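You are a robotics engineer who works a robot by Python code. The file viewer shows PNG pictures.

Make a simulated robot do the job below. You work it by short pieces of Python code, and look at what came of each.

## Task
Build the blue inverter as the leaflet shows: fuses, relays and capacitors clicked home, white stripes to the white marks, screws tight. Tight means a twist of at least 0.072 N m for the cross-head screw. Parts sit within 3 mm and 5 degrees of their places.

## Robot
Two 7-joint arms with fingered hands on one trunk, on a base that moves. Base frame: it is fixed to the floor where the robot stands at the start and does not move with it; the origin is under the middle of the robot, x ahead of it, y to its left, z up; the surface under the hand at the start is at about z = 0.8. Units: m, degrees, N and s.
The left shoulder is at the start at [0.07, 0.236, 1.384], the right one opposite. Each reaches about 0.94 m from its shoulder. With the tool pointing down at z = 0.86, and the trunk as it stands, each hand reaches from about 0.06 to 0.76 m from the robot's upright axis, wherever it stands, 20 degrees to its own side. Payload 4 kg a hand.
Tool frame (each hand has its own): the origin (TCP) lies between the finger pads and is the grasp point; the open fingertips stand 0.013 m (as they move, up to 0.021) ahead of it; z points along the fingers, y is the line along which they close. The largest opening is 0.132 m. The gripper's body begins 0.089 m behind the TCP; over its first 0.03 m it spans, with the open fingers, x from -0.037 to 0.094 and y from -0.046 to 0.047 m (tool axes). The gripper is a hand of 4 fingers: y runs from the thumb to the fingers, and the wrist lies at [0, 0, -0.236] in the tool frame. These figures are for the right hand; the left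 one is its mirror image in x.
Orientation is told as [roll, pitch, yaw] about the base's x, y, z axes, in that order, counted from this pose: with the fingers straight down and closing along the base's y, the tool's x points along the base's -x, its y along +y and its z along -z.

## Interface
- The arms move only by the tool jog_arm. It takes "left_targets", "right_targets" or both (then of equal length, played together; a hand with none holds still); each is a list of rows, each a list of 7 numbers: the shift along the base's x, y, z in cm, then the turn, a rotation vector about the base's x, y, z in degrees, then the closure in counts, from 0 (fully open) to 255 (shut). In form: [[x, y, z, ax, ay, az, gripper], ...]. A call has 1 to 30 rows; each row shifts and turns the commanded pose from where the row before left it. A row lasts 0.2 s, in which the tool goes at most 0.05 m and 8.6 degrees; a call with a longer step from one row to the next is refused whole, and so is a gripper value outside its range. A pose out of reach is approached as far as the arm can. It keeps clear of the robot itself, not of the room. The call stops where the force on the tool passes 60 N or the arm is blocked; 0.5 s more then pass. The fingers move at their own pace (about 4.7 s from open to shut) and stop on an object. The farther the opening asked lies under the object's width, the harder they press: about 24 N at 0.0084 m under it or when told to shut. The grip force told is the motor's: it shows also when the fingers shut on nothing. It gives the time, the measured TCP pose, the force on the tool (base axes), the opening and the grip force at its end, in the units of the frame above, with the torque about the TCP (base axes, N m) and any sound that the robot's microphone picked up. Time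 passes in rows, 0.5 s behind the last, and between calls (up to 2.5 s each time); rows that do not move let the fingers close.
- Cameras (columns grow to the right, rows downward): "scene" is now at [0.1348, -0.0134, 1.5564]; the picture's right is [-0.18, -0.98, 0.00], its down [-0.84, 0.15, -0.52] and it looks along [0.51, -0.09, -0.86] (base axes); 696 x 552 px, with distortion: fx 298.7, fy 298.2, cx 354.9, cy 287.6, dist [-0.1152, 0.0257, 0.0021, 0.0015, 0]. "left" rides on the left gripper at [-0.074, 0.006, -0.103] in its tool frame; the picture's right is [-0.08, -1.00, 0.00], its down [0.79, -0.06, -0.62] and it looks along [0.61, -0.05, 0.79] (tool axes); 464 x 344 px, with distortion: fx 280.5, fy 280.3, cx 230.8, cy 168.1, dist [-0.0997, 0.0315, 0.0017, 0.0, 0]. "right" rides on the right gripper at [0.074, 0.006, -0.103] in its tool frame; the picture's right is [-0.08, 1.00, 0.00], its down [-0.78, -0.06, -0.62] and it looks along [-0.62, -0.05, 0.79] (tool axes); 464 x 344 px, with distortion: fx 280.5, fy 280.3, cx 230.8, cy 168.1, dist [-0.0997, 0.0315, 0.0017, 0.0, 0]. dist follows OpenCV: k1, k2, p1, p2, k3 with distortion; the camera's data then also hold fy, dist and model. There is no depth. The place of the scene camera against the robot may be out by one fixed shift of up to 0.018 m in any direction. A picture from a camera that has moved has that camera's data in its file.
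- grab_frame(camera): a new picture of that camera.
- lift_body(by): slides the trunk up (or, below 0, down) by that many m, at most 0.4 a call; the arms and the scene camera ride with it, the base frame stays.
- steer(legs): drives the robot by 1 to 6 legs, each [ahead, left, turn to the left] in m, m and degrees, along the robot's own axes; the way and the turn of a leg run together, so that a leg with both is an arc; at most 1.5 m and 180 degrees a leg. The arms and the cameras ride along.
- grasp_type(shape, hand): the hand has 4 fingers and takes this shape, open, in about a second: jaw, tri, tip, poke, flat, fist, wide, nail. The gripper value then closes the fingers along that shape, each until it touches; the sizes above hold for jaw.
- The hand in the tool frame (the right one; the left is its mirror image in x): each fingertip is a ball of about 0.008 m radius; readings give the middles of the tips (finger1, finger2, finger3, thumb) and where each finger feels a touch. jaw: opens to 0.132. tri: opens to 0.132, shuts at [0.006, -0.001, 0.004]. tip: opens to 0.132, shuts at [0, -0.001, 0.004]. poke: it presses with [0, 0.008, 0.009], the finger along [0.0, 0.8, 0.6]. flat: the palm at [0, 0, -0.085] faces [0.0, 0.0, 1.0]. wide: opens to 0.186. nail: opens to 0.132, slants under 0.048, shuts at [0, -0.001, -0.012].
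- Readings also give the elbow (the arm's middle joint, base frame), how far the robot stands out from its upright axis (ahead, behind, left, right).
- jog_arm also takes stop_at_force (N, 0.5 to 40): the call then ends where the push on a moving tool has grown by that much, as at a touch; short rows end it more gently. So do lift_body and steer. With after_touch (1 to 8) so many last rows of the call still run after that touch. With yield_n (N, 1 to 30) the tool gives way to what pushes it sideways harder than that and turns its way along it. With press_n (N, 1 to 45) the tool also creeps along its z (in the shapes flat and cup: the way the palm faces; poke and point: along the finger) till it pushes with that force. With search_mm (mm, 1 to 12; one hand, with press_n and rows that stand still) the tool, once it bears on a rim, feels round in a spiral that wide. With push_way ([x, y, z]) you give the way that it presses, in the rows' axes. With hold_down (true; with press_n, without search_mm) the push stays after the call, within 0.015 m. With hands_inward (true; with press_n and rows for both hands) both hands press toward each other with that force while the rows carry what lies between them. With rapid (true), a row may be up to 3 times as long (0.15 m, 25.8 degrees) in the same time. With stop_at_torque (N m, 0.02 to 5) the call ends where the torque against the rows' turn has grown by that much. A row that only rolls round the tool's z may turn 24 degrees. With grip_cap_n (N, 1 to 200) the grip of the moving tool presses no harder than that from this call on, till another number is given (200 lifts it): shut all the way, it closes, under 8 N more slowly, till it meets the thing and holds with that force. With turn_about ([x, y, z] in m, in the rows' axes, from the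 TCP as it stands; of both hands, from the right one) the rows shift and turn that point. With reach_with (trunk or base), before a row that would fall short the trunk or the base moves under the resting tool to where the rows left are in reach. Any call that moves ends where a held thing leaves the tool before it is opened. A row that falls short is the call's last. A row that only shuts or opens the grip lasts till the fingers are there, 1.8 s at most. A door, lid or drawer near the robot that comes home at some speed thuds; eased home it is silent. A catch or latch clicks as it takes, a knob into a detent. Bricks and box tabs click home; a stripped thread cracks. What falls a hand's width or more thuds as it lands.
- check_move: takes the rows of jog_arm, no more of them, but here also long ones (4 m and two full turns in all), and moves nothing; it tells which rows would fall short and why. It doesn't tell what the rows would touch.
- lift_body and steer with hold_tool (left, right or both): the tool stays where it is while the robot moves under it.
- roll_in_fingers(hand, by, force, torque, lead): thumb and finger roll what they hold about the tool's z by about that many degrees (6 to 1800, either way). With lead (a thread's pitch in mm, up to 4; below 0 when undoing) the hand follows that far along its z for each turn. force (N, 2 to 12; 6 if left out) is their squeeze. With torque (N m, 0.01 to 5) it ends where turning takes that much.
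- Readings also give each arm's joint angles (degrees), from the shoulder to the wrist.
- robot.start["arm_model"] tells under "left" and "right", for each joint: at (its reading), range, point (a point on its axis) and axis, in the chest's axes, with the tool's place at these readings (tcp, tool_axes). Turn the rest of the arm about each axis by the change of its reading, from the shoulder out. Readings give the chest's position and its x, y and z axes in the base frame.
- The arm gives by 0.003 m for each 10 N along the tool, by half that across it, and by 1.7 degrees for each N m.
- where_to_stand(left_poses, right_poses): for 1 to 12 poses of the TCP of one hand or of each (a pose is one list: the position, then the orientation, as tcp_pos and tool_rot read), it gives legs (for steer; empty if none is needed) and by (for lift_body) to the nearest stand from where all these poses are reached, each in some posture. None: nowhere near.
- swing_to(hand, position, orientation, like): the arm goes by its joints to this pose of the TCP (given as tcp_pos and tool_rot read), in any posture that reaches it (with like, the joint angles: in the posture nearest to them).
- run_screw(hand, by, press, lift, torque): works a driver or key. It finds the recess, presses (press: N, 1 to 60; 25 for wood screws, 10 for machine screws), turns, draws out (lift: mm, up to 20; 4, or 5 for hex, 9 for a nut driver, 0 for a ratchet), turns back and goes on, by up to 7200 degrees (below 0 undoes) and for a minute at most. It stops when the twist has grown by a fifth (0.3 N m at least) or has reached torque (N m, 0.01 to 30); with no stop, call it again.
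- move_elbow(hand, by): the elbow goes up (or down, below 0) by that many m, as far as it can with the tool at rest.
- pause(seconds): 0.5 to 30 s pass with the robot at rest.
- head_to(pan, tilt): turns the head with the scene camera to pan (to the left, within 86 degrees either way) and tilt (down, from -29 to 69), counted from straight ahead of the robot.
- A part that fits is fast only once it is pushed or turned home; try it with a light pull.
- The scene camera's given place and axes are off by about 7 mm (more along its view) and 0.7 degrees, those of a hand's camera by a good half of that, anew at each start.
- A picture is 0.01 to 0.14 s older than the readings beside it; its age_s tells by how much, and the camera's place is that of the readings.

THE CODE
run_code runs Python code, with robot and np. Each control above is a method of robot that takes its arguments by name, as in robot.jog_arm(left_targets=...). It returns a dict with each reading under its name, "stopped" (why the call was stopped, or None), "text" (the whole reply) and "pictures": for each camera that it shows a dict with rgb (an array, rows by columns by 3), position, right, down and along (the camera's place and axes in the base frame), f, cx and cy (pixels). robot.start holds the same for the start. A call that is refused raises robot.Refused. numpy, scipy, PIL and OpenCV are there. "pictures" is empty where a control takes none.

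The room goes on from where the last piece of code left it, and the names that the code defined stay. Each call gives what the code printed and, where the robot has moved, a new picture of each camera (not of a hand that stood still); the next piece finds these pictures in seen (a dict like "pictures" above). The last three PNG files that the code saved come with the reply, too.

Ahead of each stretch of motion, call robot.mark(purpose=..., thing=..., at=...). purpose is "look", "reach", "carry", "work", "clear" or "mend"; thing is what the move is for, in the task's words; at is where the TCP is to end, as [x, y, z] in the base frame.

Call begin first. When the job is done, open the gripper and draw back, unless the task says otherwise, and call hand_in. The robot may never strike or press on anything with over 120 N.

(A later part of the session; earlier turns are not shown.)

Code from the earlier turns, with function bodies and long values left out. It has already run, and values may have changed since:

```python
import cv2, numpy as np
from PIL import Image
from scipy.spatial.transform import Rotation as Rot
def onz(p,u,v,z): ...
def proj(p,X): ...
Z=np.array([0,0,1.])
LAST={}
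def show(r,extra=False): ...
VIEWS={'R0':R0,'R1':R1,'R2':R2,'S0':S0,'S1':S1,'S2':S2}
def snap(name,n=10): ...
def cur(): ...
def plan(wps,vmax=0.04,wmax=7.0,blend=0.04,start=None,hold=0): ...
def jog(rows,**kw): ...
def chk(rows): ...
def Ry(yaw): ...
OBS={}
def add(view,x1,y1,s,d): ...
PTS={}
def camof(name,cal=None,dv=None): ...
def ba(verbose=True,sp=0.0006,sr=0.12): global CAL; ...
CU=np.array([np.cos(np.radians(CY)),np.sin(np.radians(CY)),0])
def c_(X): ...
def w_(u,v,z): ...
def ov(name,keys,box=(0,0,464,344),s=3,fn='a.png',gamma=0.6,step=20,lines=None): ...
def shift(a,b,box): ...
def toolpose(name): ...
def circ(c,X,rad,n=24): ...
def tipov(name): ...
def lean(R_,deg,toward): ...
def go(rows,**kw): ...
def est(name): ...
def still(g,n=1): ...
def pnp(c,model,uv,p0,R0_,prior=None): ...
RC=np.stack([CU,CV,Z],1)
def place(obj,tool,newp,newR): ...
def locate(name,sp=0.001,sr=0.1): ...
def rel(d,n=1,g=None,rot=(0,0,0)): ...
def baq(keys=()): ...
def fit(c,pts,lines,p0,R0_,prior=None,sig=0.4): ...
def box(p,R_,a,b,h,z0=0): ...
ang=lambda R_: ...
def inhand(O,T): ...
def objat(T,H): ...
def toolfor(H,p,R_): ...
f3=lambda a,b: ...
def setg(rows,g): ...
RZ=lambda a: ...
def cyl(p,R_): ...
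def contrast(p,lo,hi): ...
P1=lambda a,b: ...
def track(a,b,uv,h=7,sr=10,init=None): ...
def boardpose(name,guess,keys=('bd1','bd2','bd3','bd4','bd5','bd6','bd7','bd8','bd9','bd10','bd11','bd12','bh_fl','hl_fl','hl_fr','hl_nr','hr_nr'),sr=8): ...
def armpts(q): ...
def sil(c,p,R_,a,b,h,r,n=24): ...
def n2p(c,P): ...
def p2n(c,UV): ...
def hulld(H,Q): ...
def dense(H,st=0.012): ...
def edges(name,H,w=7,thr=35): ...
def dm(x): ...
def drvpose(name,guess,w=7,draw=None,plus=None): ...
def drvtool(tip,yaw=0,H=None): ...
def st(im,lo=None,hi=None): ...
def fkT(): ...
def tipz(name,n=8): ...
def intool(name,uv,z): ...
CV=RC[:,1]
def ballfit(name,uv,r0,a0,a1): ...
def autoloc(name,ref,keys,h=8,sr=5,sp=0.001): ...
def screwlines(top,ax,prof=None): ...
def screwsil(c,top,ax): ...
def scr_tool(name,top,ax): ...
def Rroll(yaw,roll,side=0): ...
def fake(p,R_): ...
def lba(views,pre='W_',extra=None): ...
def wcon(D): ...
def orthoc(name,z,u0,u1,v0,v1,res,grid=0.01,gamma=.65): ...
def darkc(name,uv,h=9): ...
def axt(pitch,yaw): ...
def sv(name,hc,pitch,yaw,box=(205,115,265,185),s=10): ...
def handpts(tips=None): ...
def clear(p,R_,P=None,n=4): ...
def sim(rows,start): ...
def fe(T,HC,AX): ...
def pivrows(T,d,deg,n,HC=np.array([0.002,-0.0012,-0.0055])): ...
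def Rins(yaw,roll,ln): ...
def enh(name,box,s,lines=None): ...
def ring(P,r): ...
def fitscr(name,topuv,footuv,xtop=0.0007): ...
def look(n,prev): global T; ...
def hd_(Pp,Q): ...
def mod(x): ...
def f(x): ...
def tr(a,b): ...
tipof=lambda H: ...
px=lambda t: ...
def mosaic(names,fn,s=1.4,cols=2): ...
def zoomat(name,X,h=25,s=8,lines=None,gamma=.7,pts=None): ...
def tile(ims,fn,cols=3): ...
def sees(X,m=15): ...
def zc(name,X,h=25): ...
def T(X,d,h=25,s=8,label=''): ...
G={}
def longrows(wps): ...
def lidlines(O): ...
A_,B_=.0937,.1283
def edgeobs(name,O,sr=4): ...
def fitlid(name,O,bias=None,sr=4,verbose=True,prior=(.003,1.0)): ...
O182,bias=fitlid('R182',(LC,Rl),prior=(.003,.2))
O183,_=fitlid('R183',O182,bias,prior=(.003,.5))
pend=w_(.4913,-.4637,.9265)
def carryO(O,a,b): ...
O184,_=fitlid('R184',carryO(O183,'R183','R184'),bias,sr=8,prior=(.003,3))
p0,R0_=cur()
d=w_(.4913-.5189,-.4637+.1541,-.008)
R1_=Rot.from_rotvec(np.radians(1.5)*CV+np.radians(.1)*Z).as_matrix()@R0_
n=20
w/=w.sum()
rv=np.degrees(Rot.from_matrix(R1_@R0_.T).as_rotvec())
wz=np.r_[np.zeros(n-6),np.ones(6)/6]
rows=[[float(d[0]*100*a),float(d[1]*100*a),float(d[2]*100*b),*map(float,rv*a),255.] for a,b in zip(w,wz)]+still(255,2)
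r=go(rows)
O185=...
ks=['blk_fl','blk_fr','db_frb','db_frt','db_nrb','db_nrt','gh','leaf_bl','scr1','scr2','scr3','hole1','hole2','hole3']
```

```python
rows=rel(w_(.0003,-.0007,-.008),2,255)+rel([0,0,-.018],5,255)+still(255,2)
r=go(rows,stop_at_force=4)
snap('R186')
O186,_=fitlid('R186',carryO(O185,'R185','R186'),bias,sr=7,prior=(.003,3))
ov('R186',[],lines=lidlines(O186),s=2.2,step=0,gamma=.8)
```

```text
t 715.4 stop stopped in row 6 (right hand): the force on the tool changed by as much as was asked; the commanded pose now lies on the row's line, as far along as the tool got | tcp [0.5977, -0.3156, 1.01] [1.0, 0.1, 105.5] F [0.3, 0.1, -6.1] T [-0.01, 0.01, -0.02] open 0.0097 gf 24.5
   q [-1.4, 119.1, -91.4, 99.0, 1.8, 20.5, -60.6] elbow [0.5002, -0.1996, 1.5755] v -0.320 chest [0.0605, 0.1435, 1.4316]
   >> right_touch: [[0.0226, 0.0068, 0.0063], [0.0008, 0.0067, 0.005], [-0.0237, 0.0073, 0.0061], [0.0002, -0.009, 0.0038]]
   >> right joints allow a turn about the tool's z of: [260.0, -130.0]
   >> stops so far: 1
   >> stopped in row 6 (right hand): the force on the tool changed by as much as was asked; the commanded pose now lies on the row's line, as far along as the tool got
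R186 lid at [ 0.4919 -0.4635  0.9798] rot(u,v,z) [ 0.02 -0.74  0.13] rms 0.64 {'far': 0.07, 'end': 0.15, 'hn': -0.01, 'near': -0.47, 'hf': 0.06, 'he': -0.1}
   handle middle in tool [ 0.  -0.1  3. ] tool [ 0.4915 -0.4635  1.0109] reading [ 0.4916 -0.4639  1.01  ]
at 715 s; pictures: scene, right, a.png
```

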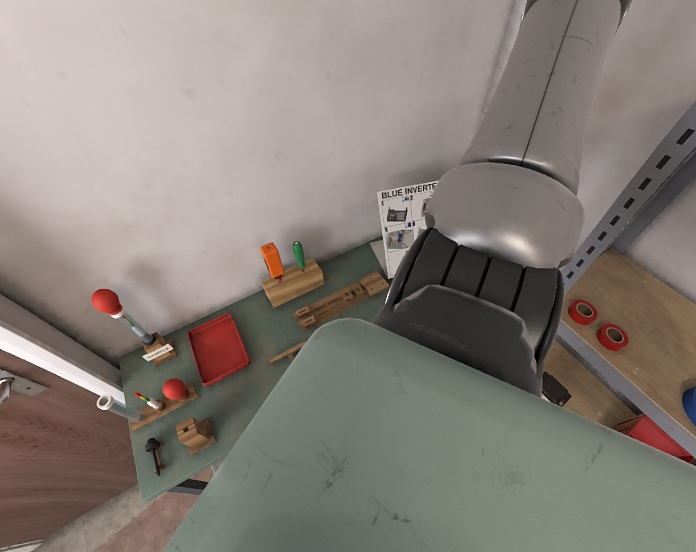

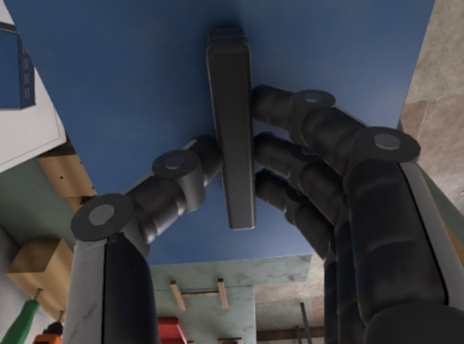

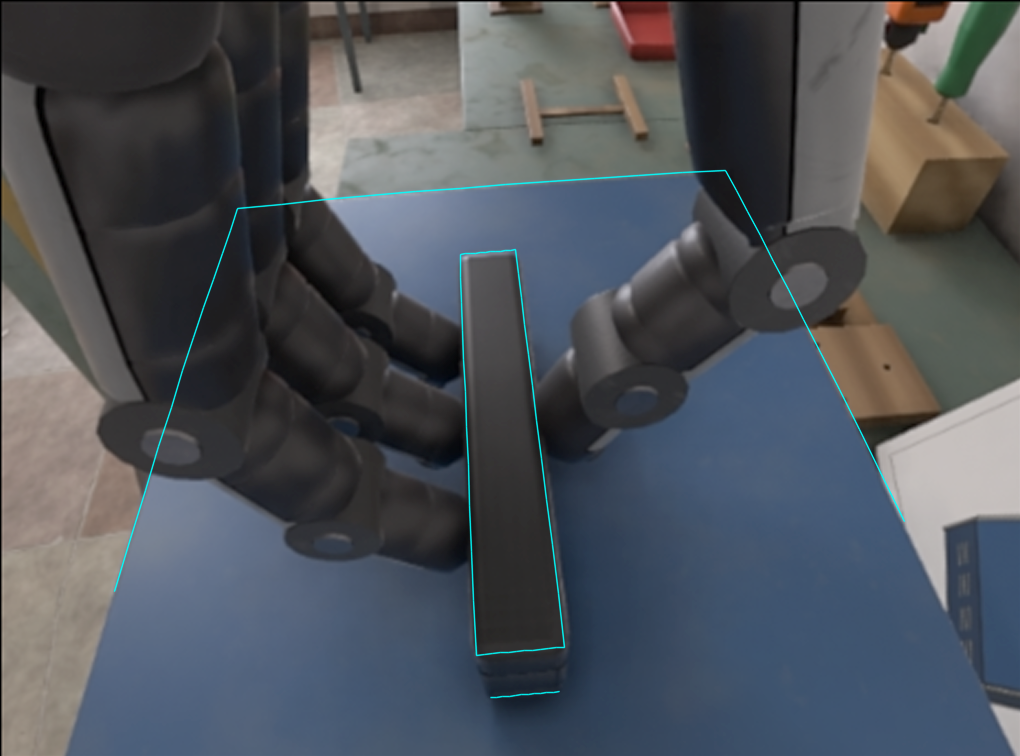

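```python
def inh(O,name):
    p,R_=toolpose(name); return R_.T@O[1]
def relrot(Oa,a,Ob,b): return np.round(np.degrees(Rot.from_matrix(inh(Oa,a).T@inh(Ob,b)).as_rotvec()),2)
print('in-hand change 183->184',relrot(O183,'R183',O184,'R184'),'184->185',relrot(O184,'R184',O185,'R185'),'185->186',relrot(O185,'R185',O186,'R186'))
add('R185',110,200,10,dict(hole2=(459.5,294),blk_fr=(702,487),blk_fl=(473,97)))
add('R185',110,315,10,dict(gh=(674,337),db_nrt=(640,512),db_frt=(1018,499),db_nrb=(467,838)))
LK=['hole2','blk_fr','blk_fl','gh','db_nrt','db_frt','db_nrb']
H185=(toolpose('R185')[1].T@(O185[0]-toolpose('R185')[0]),inh(O185,'R185')); H186=(toolpose('R186')[1].T@(O186[0]-toolpose('R186')[0]),inh(O186,'R186'))
for n,H,Tp in [('R185',H185,locate('R185')),('R186',H186,autoloc('R186','R185',LK,h=6))]:
    p=Tp[0]+Tp[1]@H[0]; R_=Tp[1]@H[1]; rv=np.degrees(Rot.from_matrix(RC.T@R_).as_rotvec())-[.38,-.09,0]
    print(n,np.round(c_(p),4),np.round(rv,2),'bottom',np.round(c_(p)+np.cross(np.radians(rv),[0,0,-.083])+[0,0,-.084],4))
print(LAST['text'][-400:])
```

```text
in-hand change 183->184 [-0.01 -1.52 -0.01] 184->185 [ 0.16 -0.44 -0.  ] 185->186 [-0.39 -0.07  0.1 ]
R185 located [ 0.2 -0.6 -0.4] [-0.08 -0.   -0.02] rms 0.15 vs tcp reading [-0.4  0.6  0.9]
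R186 located [ 0.  -0.4  0.5] [-0.   -0.04  0.03] rms 0.33 vs tcp reading [-0.2 -0.   1.4]
R185 [ 0.4895 -0.4624  0.9941] [ 0.03 -0.71  0.02] bottom [ 0.4905 -0.4623  0.9101]
R186 [ 0.4919 -0.4639  0.9804] [-0.37 -0.68  0.16] bottom [ 0.4929 -0.4644  0.8964]
0.0582, 0.1429, 45.1]
stands out: [0.522, 0.288, 0.62, 0.797]
chest position: [0.0605, 0.1435, 1.4316]
chest axes: [[0.7075, 0.7067, -0.0018], [-0.7067, 0.7075, 0.0011], [0.0021, 0.0005, 1.0]]
head pan, tilt: [-62.0, 52.0]
stops so far: 1
stopped in row 6 (right hand): the force on the tool changed by as much as was asked; the commanded pose now lies on the row's line, as far along as the tool got
at 715 s; pictures: none, as the robot has not moved
```

```python
rows=rel(w_(-.0006,.0004,0),2,255,rot=.37*CU+.5*CV-.1*Z)+rel([0,0,-.014],7,255)+still(255,2)
r=go(rows,stop_at_force=5)
def lidnow(n,prev,Oprev,keys=LK):
    snap(n); O,_=fitlid(n,carryO(Oprev,prev,n),bias,sr=7,prior=(.003,3))
    print('in-hand change',relrot(Oprev,prev,O,n))
    H=(toolpose(n)[1].T@(O[0]-toolpose(n)[0]),inh(O,n))
    Tp=autoloc(n,prev,[k for k in keys if (prev,k) in OBS],h=6)
    p=Tp[0]+Tp[1]@H[0]; R_=Tp[1]@H[1]; rv=np.degrees(Rot.from_matrix(RC.T@R_).as_rotvec())-[.38,-.09,0]
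    print(n,np.round(c_(p),4),np.round(rv,2),'bottom',np.round(c_(p)+np.cross(np.radians(rv),[0,0,-.083])+[0,0,-.084],4))
    return (p,R_)
Tp=toolpose('R186'); O186=(Tp[0]+Tp[1]@H186[0],Tp[1]@H186[1])
O187=lidnow('R187','R186',O186)
```

```text
t 717.8 stop None | tcp [0.5954, -0.317, 0.9964] [2.0, -0.2, 105.6] F [0.6, -1.0, -6.7] T [-0.09, -0.02, 0.03] open 0.0097 gf 24.0
   q [-1.9, 116.9, -90.6, 97.3, 1.0, 20.8, -60.5] elbow [0.508, -0.2005, 1.5587] v -0.323 chest [0.0605, 0.1429, 1.4316]
   >> right_mean force: [-0.1, -1.29, -6.14]
   >> right_touch: [[0.0228, 0.0069, 0.0062], [0.0001, 0.0061, 0.0051], [-0.0229, 0.0072, 0.0057], [-0.0003, -0.0093, 0.0032]]
   >> right joints allow a turn about the tool's z of: [260.0, -130.0]
   >> stops so far: 1
R187 lid at [ 0.4907 -0.4638  0.9657] rot(u,v,z) [-0.26 -0.2   0.  ] rms 0.73 {'far': 0.09, 'end': 0.04, 'hn': -0.04, 'near': -0.39, 'hf': 0.04, 'he': -0.06}
   handle middle in tool [ 0.2 -0.1  3. ] tool [ 0.4906 -0.4635  0.9966] reading [ 0.489  -0.4646  0.9964]
in-hand change [-0.75 -0.23 -0.06]
skip db_frt 0.84
R187 located [-0.3 -0.1 -0. ] [-0.06  0.01  0.1 ] rms 0.38 vs tcp reading [0.8 1.3 0.1]
R187 [ 0.4903 -0.4639  0.9656] [-0.7  -0.09  0.1 ] bottom [ 0.4904 -0.4649  0.8816]
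at 718 s; pictures: scene, right
```

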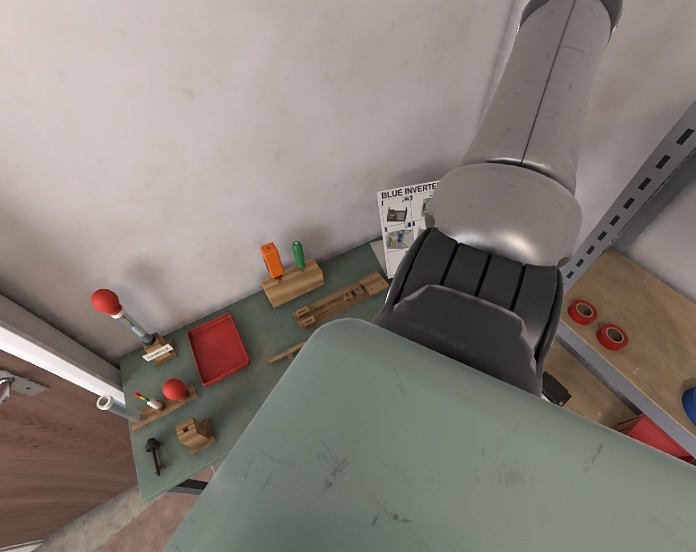

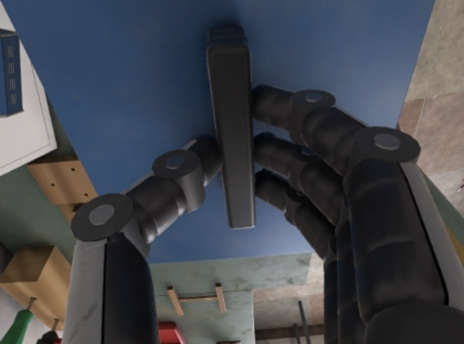

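```python
rows=rel(w_(.0006,-.0015,-.012),3,255,rot=.2*CU)+rel([0,0,-.05],10,255)+rel([0,0,-.012],6,255)+still(255,2)
r=go(rows,stop_at_force=9)
O188=lidnow('R188','R187',O187)
ov('R188',[],lines=lidlines(O188),s=2.6,step=0,gamma=.8)
```

```text
t 722.1 stop None | tcp [0.5959, -0.317, 0.9258] [2.0, -0.2, 105.6] F [1.7, -1.0, 1.9] T [-0.04, -0.02, 0.04] open 0.0098 gf 23.6
   q [-2.1, 105.9, -90.0, 89.2, 0.7, 17.9, -60.3] elbow [0.5153, -0.2133, 1.4958] v -0.337 chest [0.0599, 0.1435, 1.4317]
   >> right_mean force: [1.05, -1.27, 1.38]
   >> right_touch: [[0.0233, 0.007, 0.0057], [-0.0001, 0.0067, 0.0034], [-0.0231, 0.0066, 0.0061], [-0.0002, -0.0088, 0.0048]]
   >> right joints allow a turn about the tool's z of: [250.0, -120.0]
   >> stops so far: 1
R188 lid at [ 0.4909 -0.4635  0.895 ] rot(u,v,z) [ 0.16 -0.2  -0.1 ] rms 0.58 {'far': 0.04, 'end': 0.13, 'hn': 0.1, 'near': -0.29, 'hf': 0.03, 'he': -0.01}
   handle middle in tool [-0.5 -0.2  2.9] tool [ 0.4908 -0.4641  0.926 ] reading [ 0.4895 -0.4647  0.9258]
in-hand change [ 0.39 -0.08 -0.05]
skip blk_fr 0.84
skip gh 0.86
R188 located [-0.1  0.1 -0.1] [-0.03  0.    0.05] rms 0.19 vs tcp reading [ 0.8  0.9 -0. ]
R188 [ 0.4907 -0.4635  0.8949] [-0.25 -0.09 -0.04] bottom [ 0.4909 -0.4639  0.8109]
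at 722 s; pictures: scene, right, a.png
```

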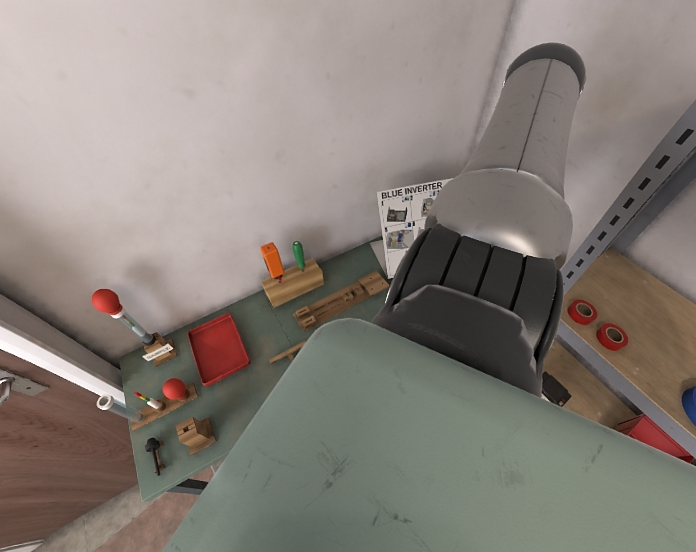

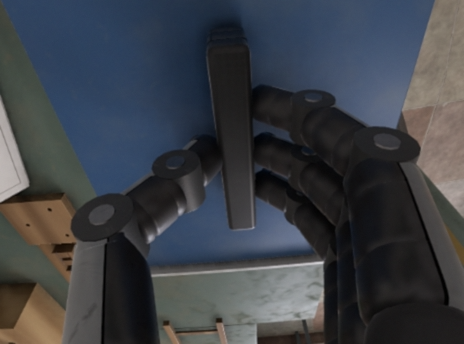

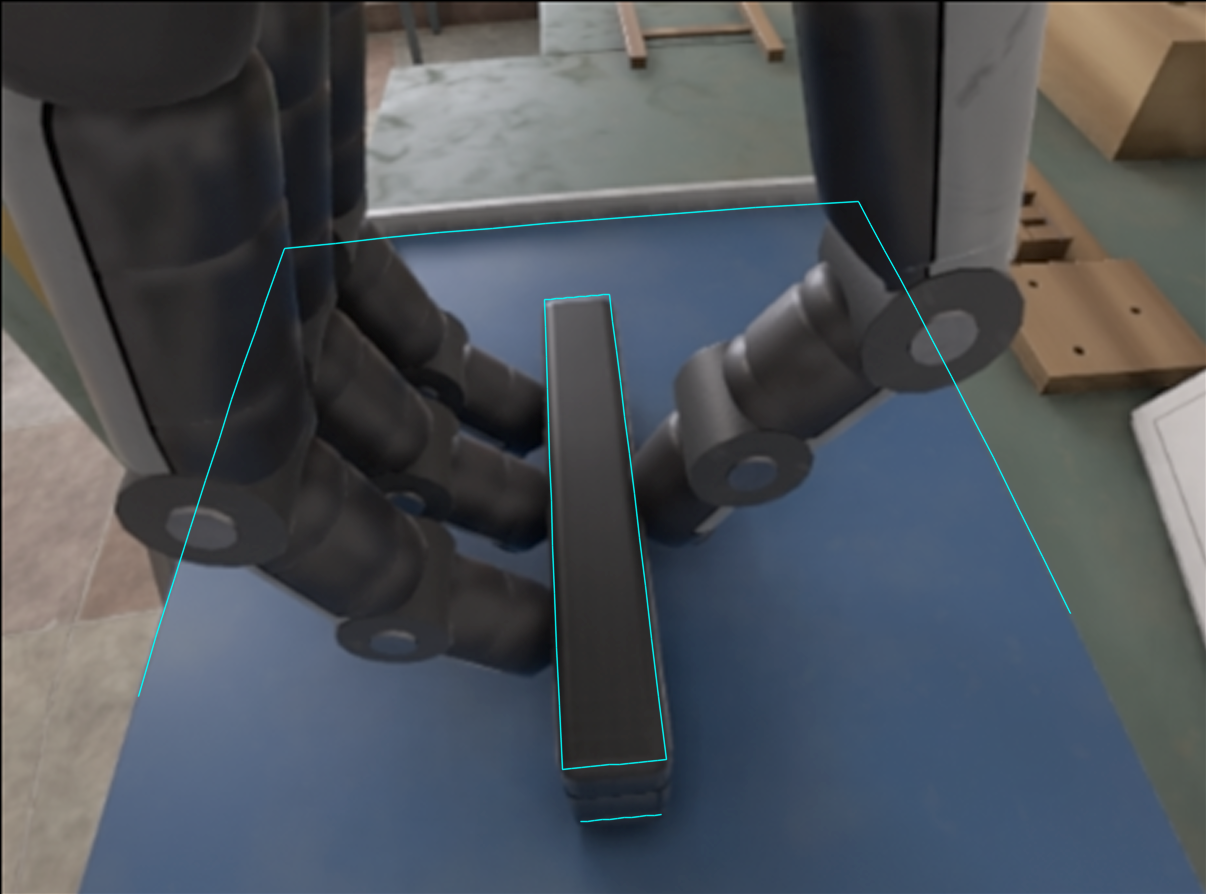

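```python
pe=w_(.445,-.43,1.12)
robot.mark(purpose='clear',thing='blue lid',at=[float(x) for x in pe])
r=jog(still(195,1))
if not r['stopped']:
    p0,R0_=cur()
    rows=plan([(p0+[0,0,.05],None,170),(pe,Ry(15.5),60)],vmax=.035,wmax=8,blend=.02)
    rows=rows[:2]+[r_[:6]+[0.] for r_ in rows[2:]]
    r=go(rows)
    snap('R189')
    Image.fromarray(cv2.resize((255*(VIEWS['R189']['rgb'][::-1,::-1]/255.)**.8).astype(np.uint8),None,fx=2.7,fy=2.7,interpolation=cv2.INTER_CUBIC)).save('a.png')
```

```text
t 724.7 stop None | tcp [0.5969, -0.3164, 0.9259] [2.0, -0.5, 105.4] F [-0.2, -0.8, 0.6] T [-0.01, -0.02, 0.01] open 0.0316 gf 0.0
   q [-2.1, 106.0, -90.0, 89.3, 0.7, 18.0, -60.3] elbow [0.5146, -0.2145, 1.4942] v -0.338 chest [0.0591, 0.1437, 1.4316]
   >> right_mean force: [0.07, -0.55, -0.44]
   >> right joints allow a turn about the tool's z of: [250.0, -120.0]
   >> stops so far: 1
t 728.2 stop None | tcp [0.5433, -0.2947, 1.1164] [-0.2, 0.1, 15.5] F [-0.8, -0.2, -0.8] T [-0.01, -0.04, 0.0] open 0.1319 gf 0.1
   q [15.0, 139.8, -96.3, 116.2, -11.9, 21.9, 20.1] elbow [0.3998, -0.1948, 1.6685] v -0.290 chest [0.0587, 0.1437, 1.4316]
   >> right joints allow a turn about the tool's z of: [170.0, -210.0]
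   >> stops so far: 1
at 728 s; pictures: scene, right, a.png
```

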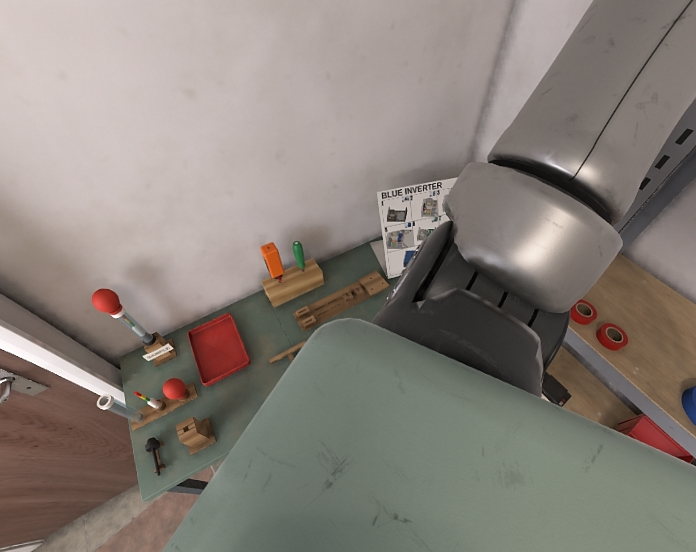

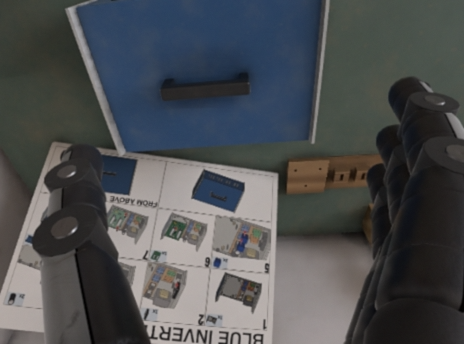

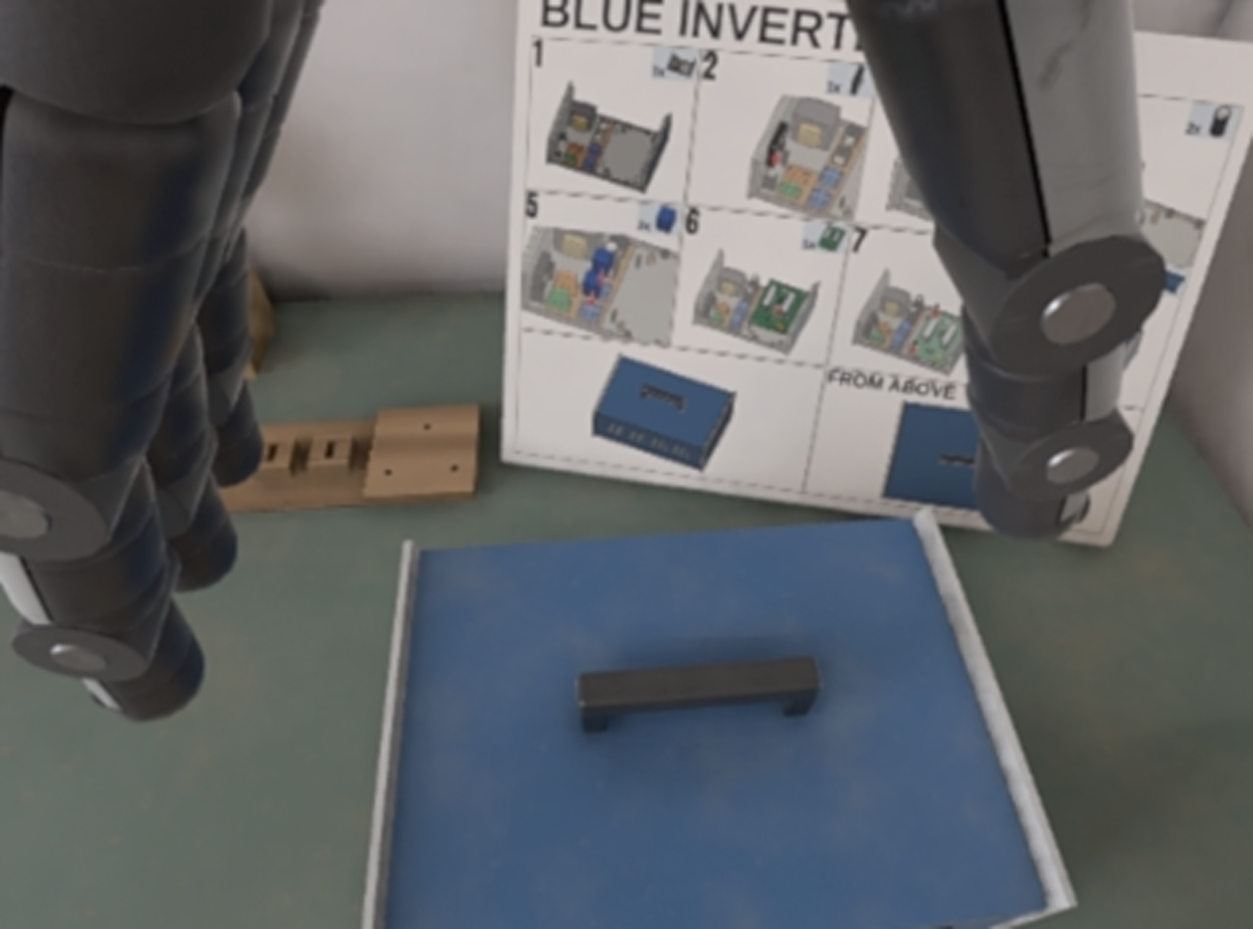

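```python
f=lambda a,b:(463-((a+.5)/2.7-.5),343-((b+.5)/2.7-.5))
for k,ab in dict(hole1=(388,472),hole2=(427,427),hole3=(455,468)).items(): OBS[('R189',k)]=f(*ab)
PTS['LFo']=G['LFo']; PTS['RFo']=G['RFo']; PTS['RNo']=w_(.3962,-.5996,.9014)
for k,ab in dict(LFo=(403,541),RFo=(931,508),RNo=(1077,904)).items(): OBS[('R189',k)]=f(*ab)
locate('R189')
Rg0=Rot.from_euler('z',15.5,degrees=True).as_matrix(); P0=w_(.4913,-.4637,.8952)
g=lambda a,b,c:P0+Rg0@np.array([a,b,c]); seg=lambda A,B:np.linspace(A,B,14)
L=[seg(g(A_,B_,0),g(A_,-B_,0)),seg(g(-A_,B_,0),g(-A_,-B_,0)),seg(g(A_,B_,0),g(-A_,B_,0)),seg(g(A_,-B_,0),g(-A_,-B_,0))]
a,b,h=.0076,.049,.0335
L+=[seg(g(a,b,h),g(a,-b,h)),seg(g(-a,b,h),g(-a,-b,h)),seg(g(a,b,h),g(-a,b,h)),seg(g(a,-b,h),g(-a,-b,h))]
ov('R189',[],box=(50,0,350,170),lines=L,s=4.2,step=0,gamma=.8)
tile([zoomat('R189',X,h=18,s=11,pts=[X]) for X in [g(A_,B_,0),g(A_,-B_,0),g(-A_,-B_,0)]],'b.png')
c=camof('R189')
for nm,ab in dict(FL=(419,550),FR=(914,518),NR=(1046,906)).items(): print(nm,np.round(Rg0.T@(onz(c,*f(*ab),.8952)-P0)*1e3,1))
```

```text
R189 located [-0.8  0.2  0.3] [ 0.03  0.03 -0.05] rms 0.30 vs tcp reading [ 0.1  1.9 -0.2]
FL [ 93.3 129.5   0. ]
FR [  93.1 -128.9    0. ]
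NR [ -93.3 -126.7    0. ]
at 728 s; pictures: a.png, b.png
```

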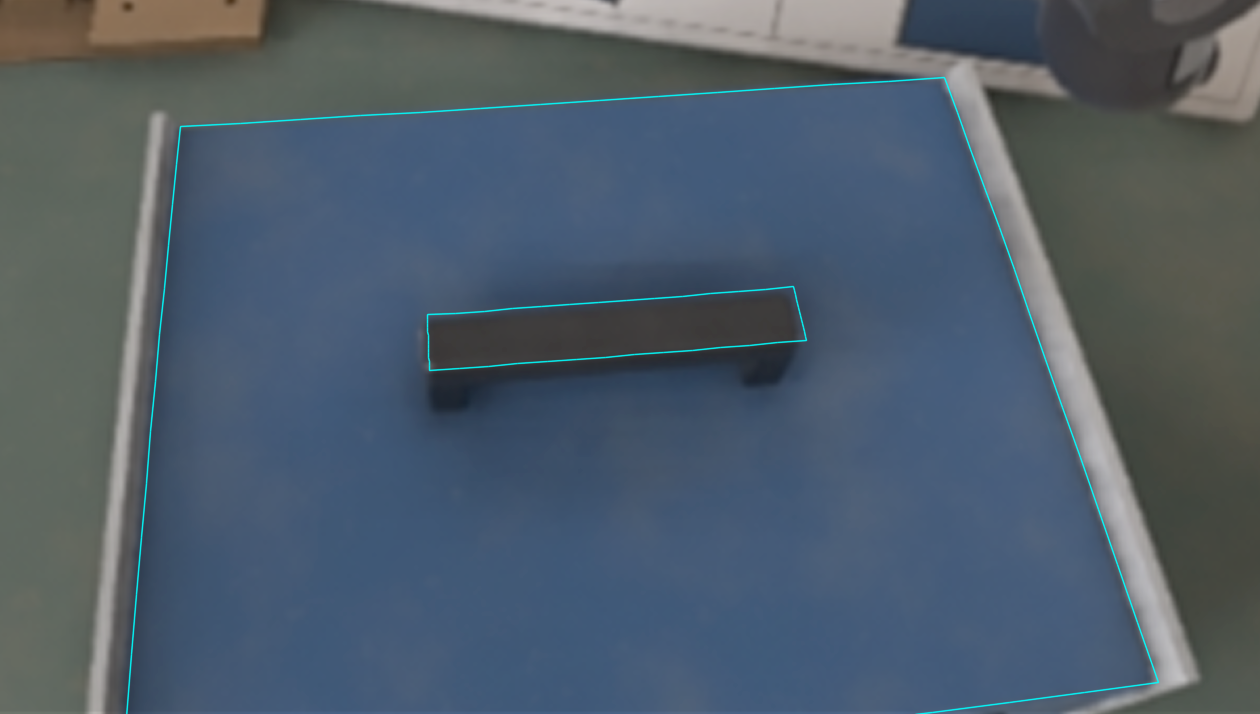

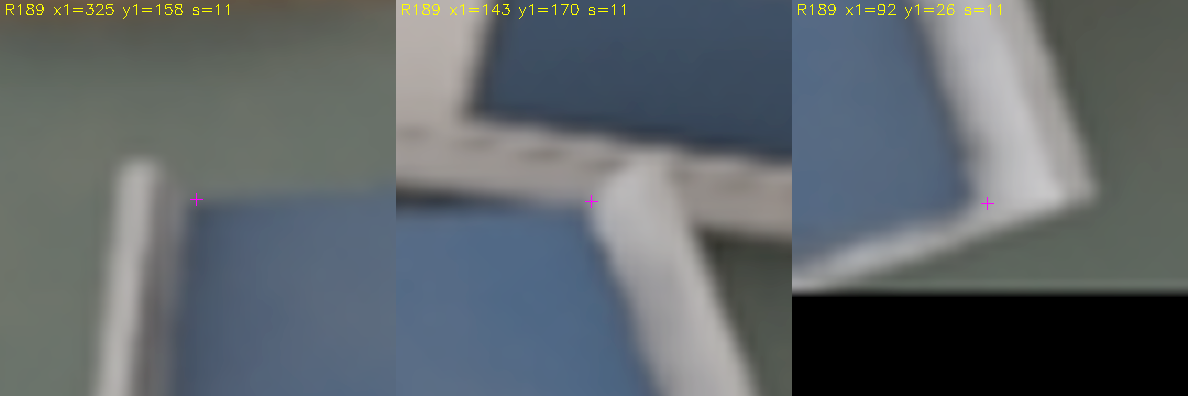

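Request:
hand_in()

```text
Handed in.
```

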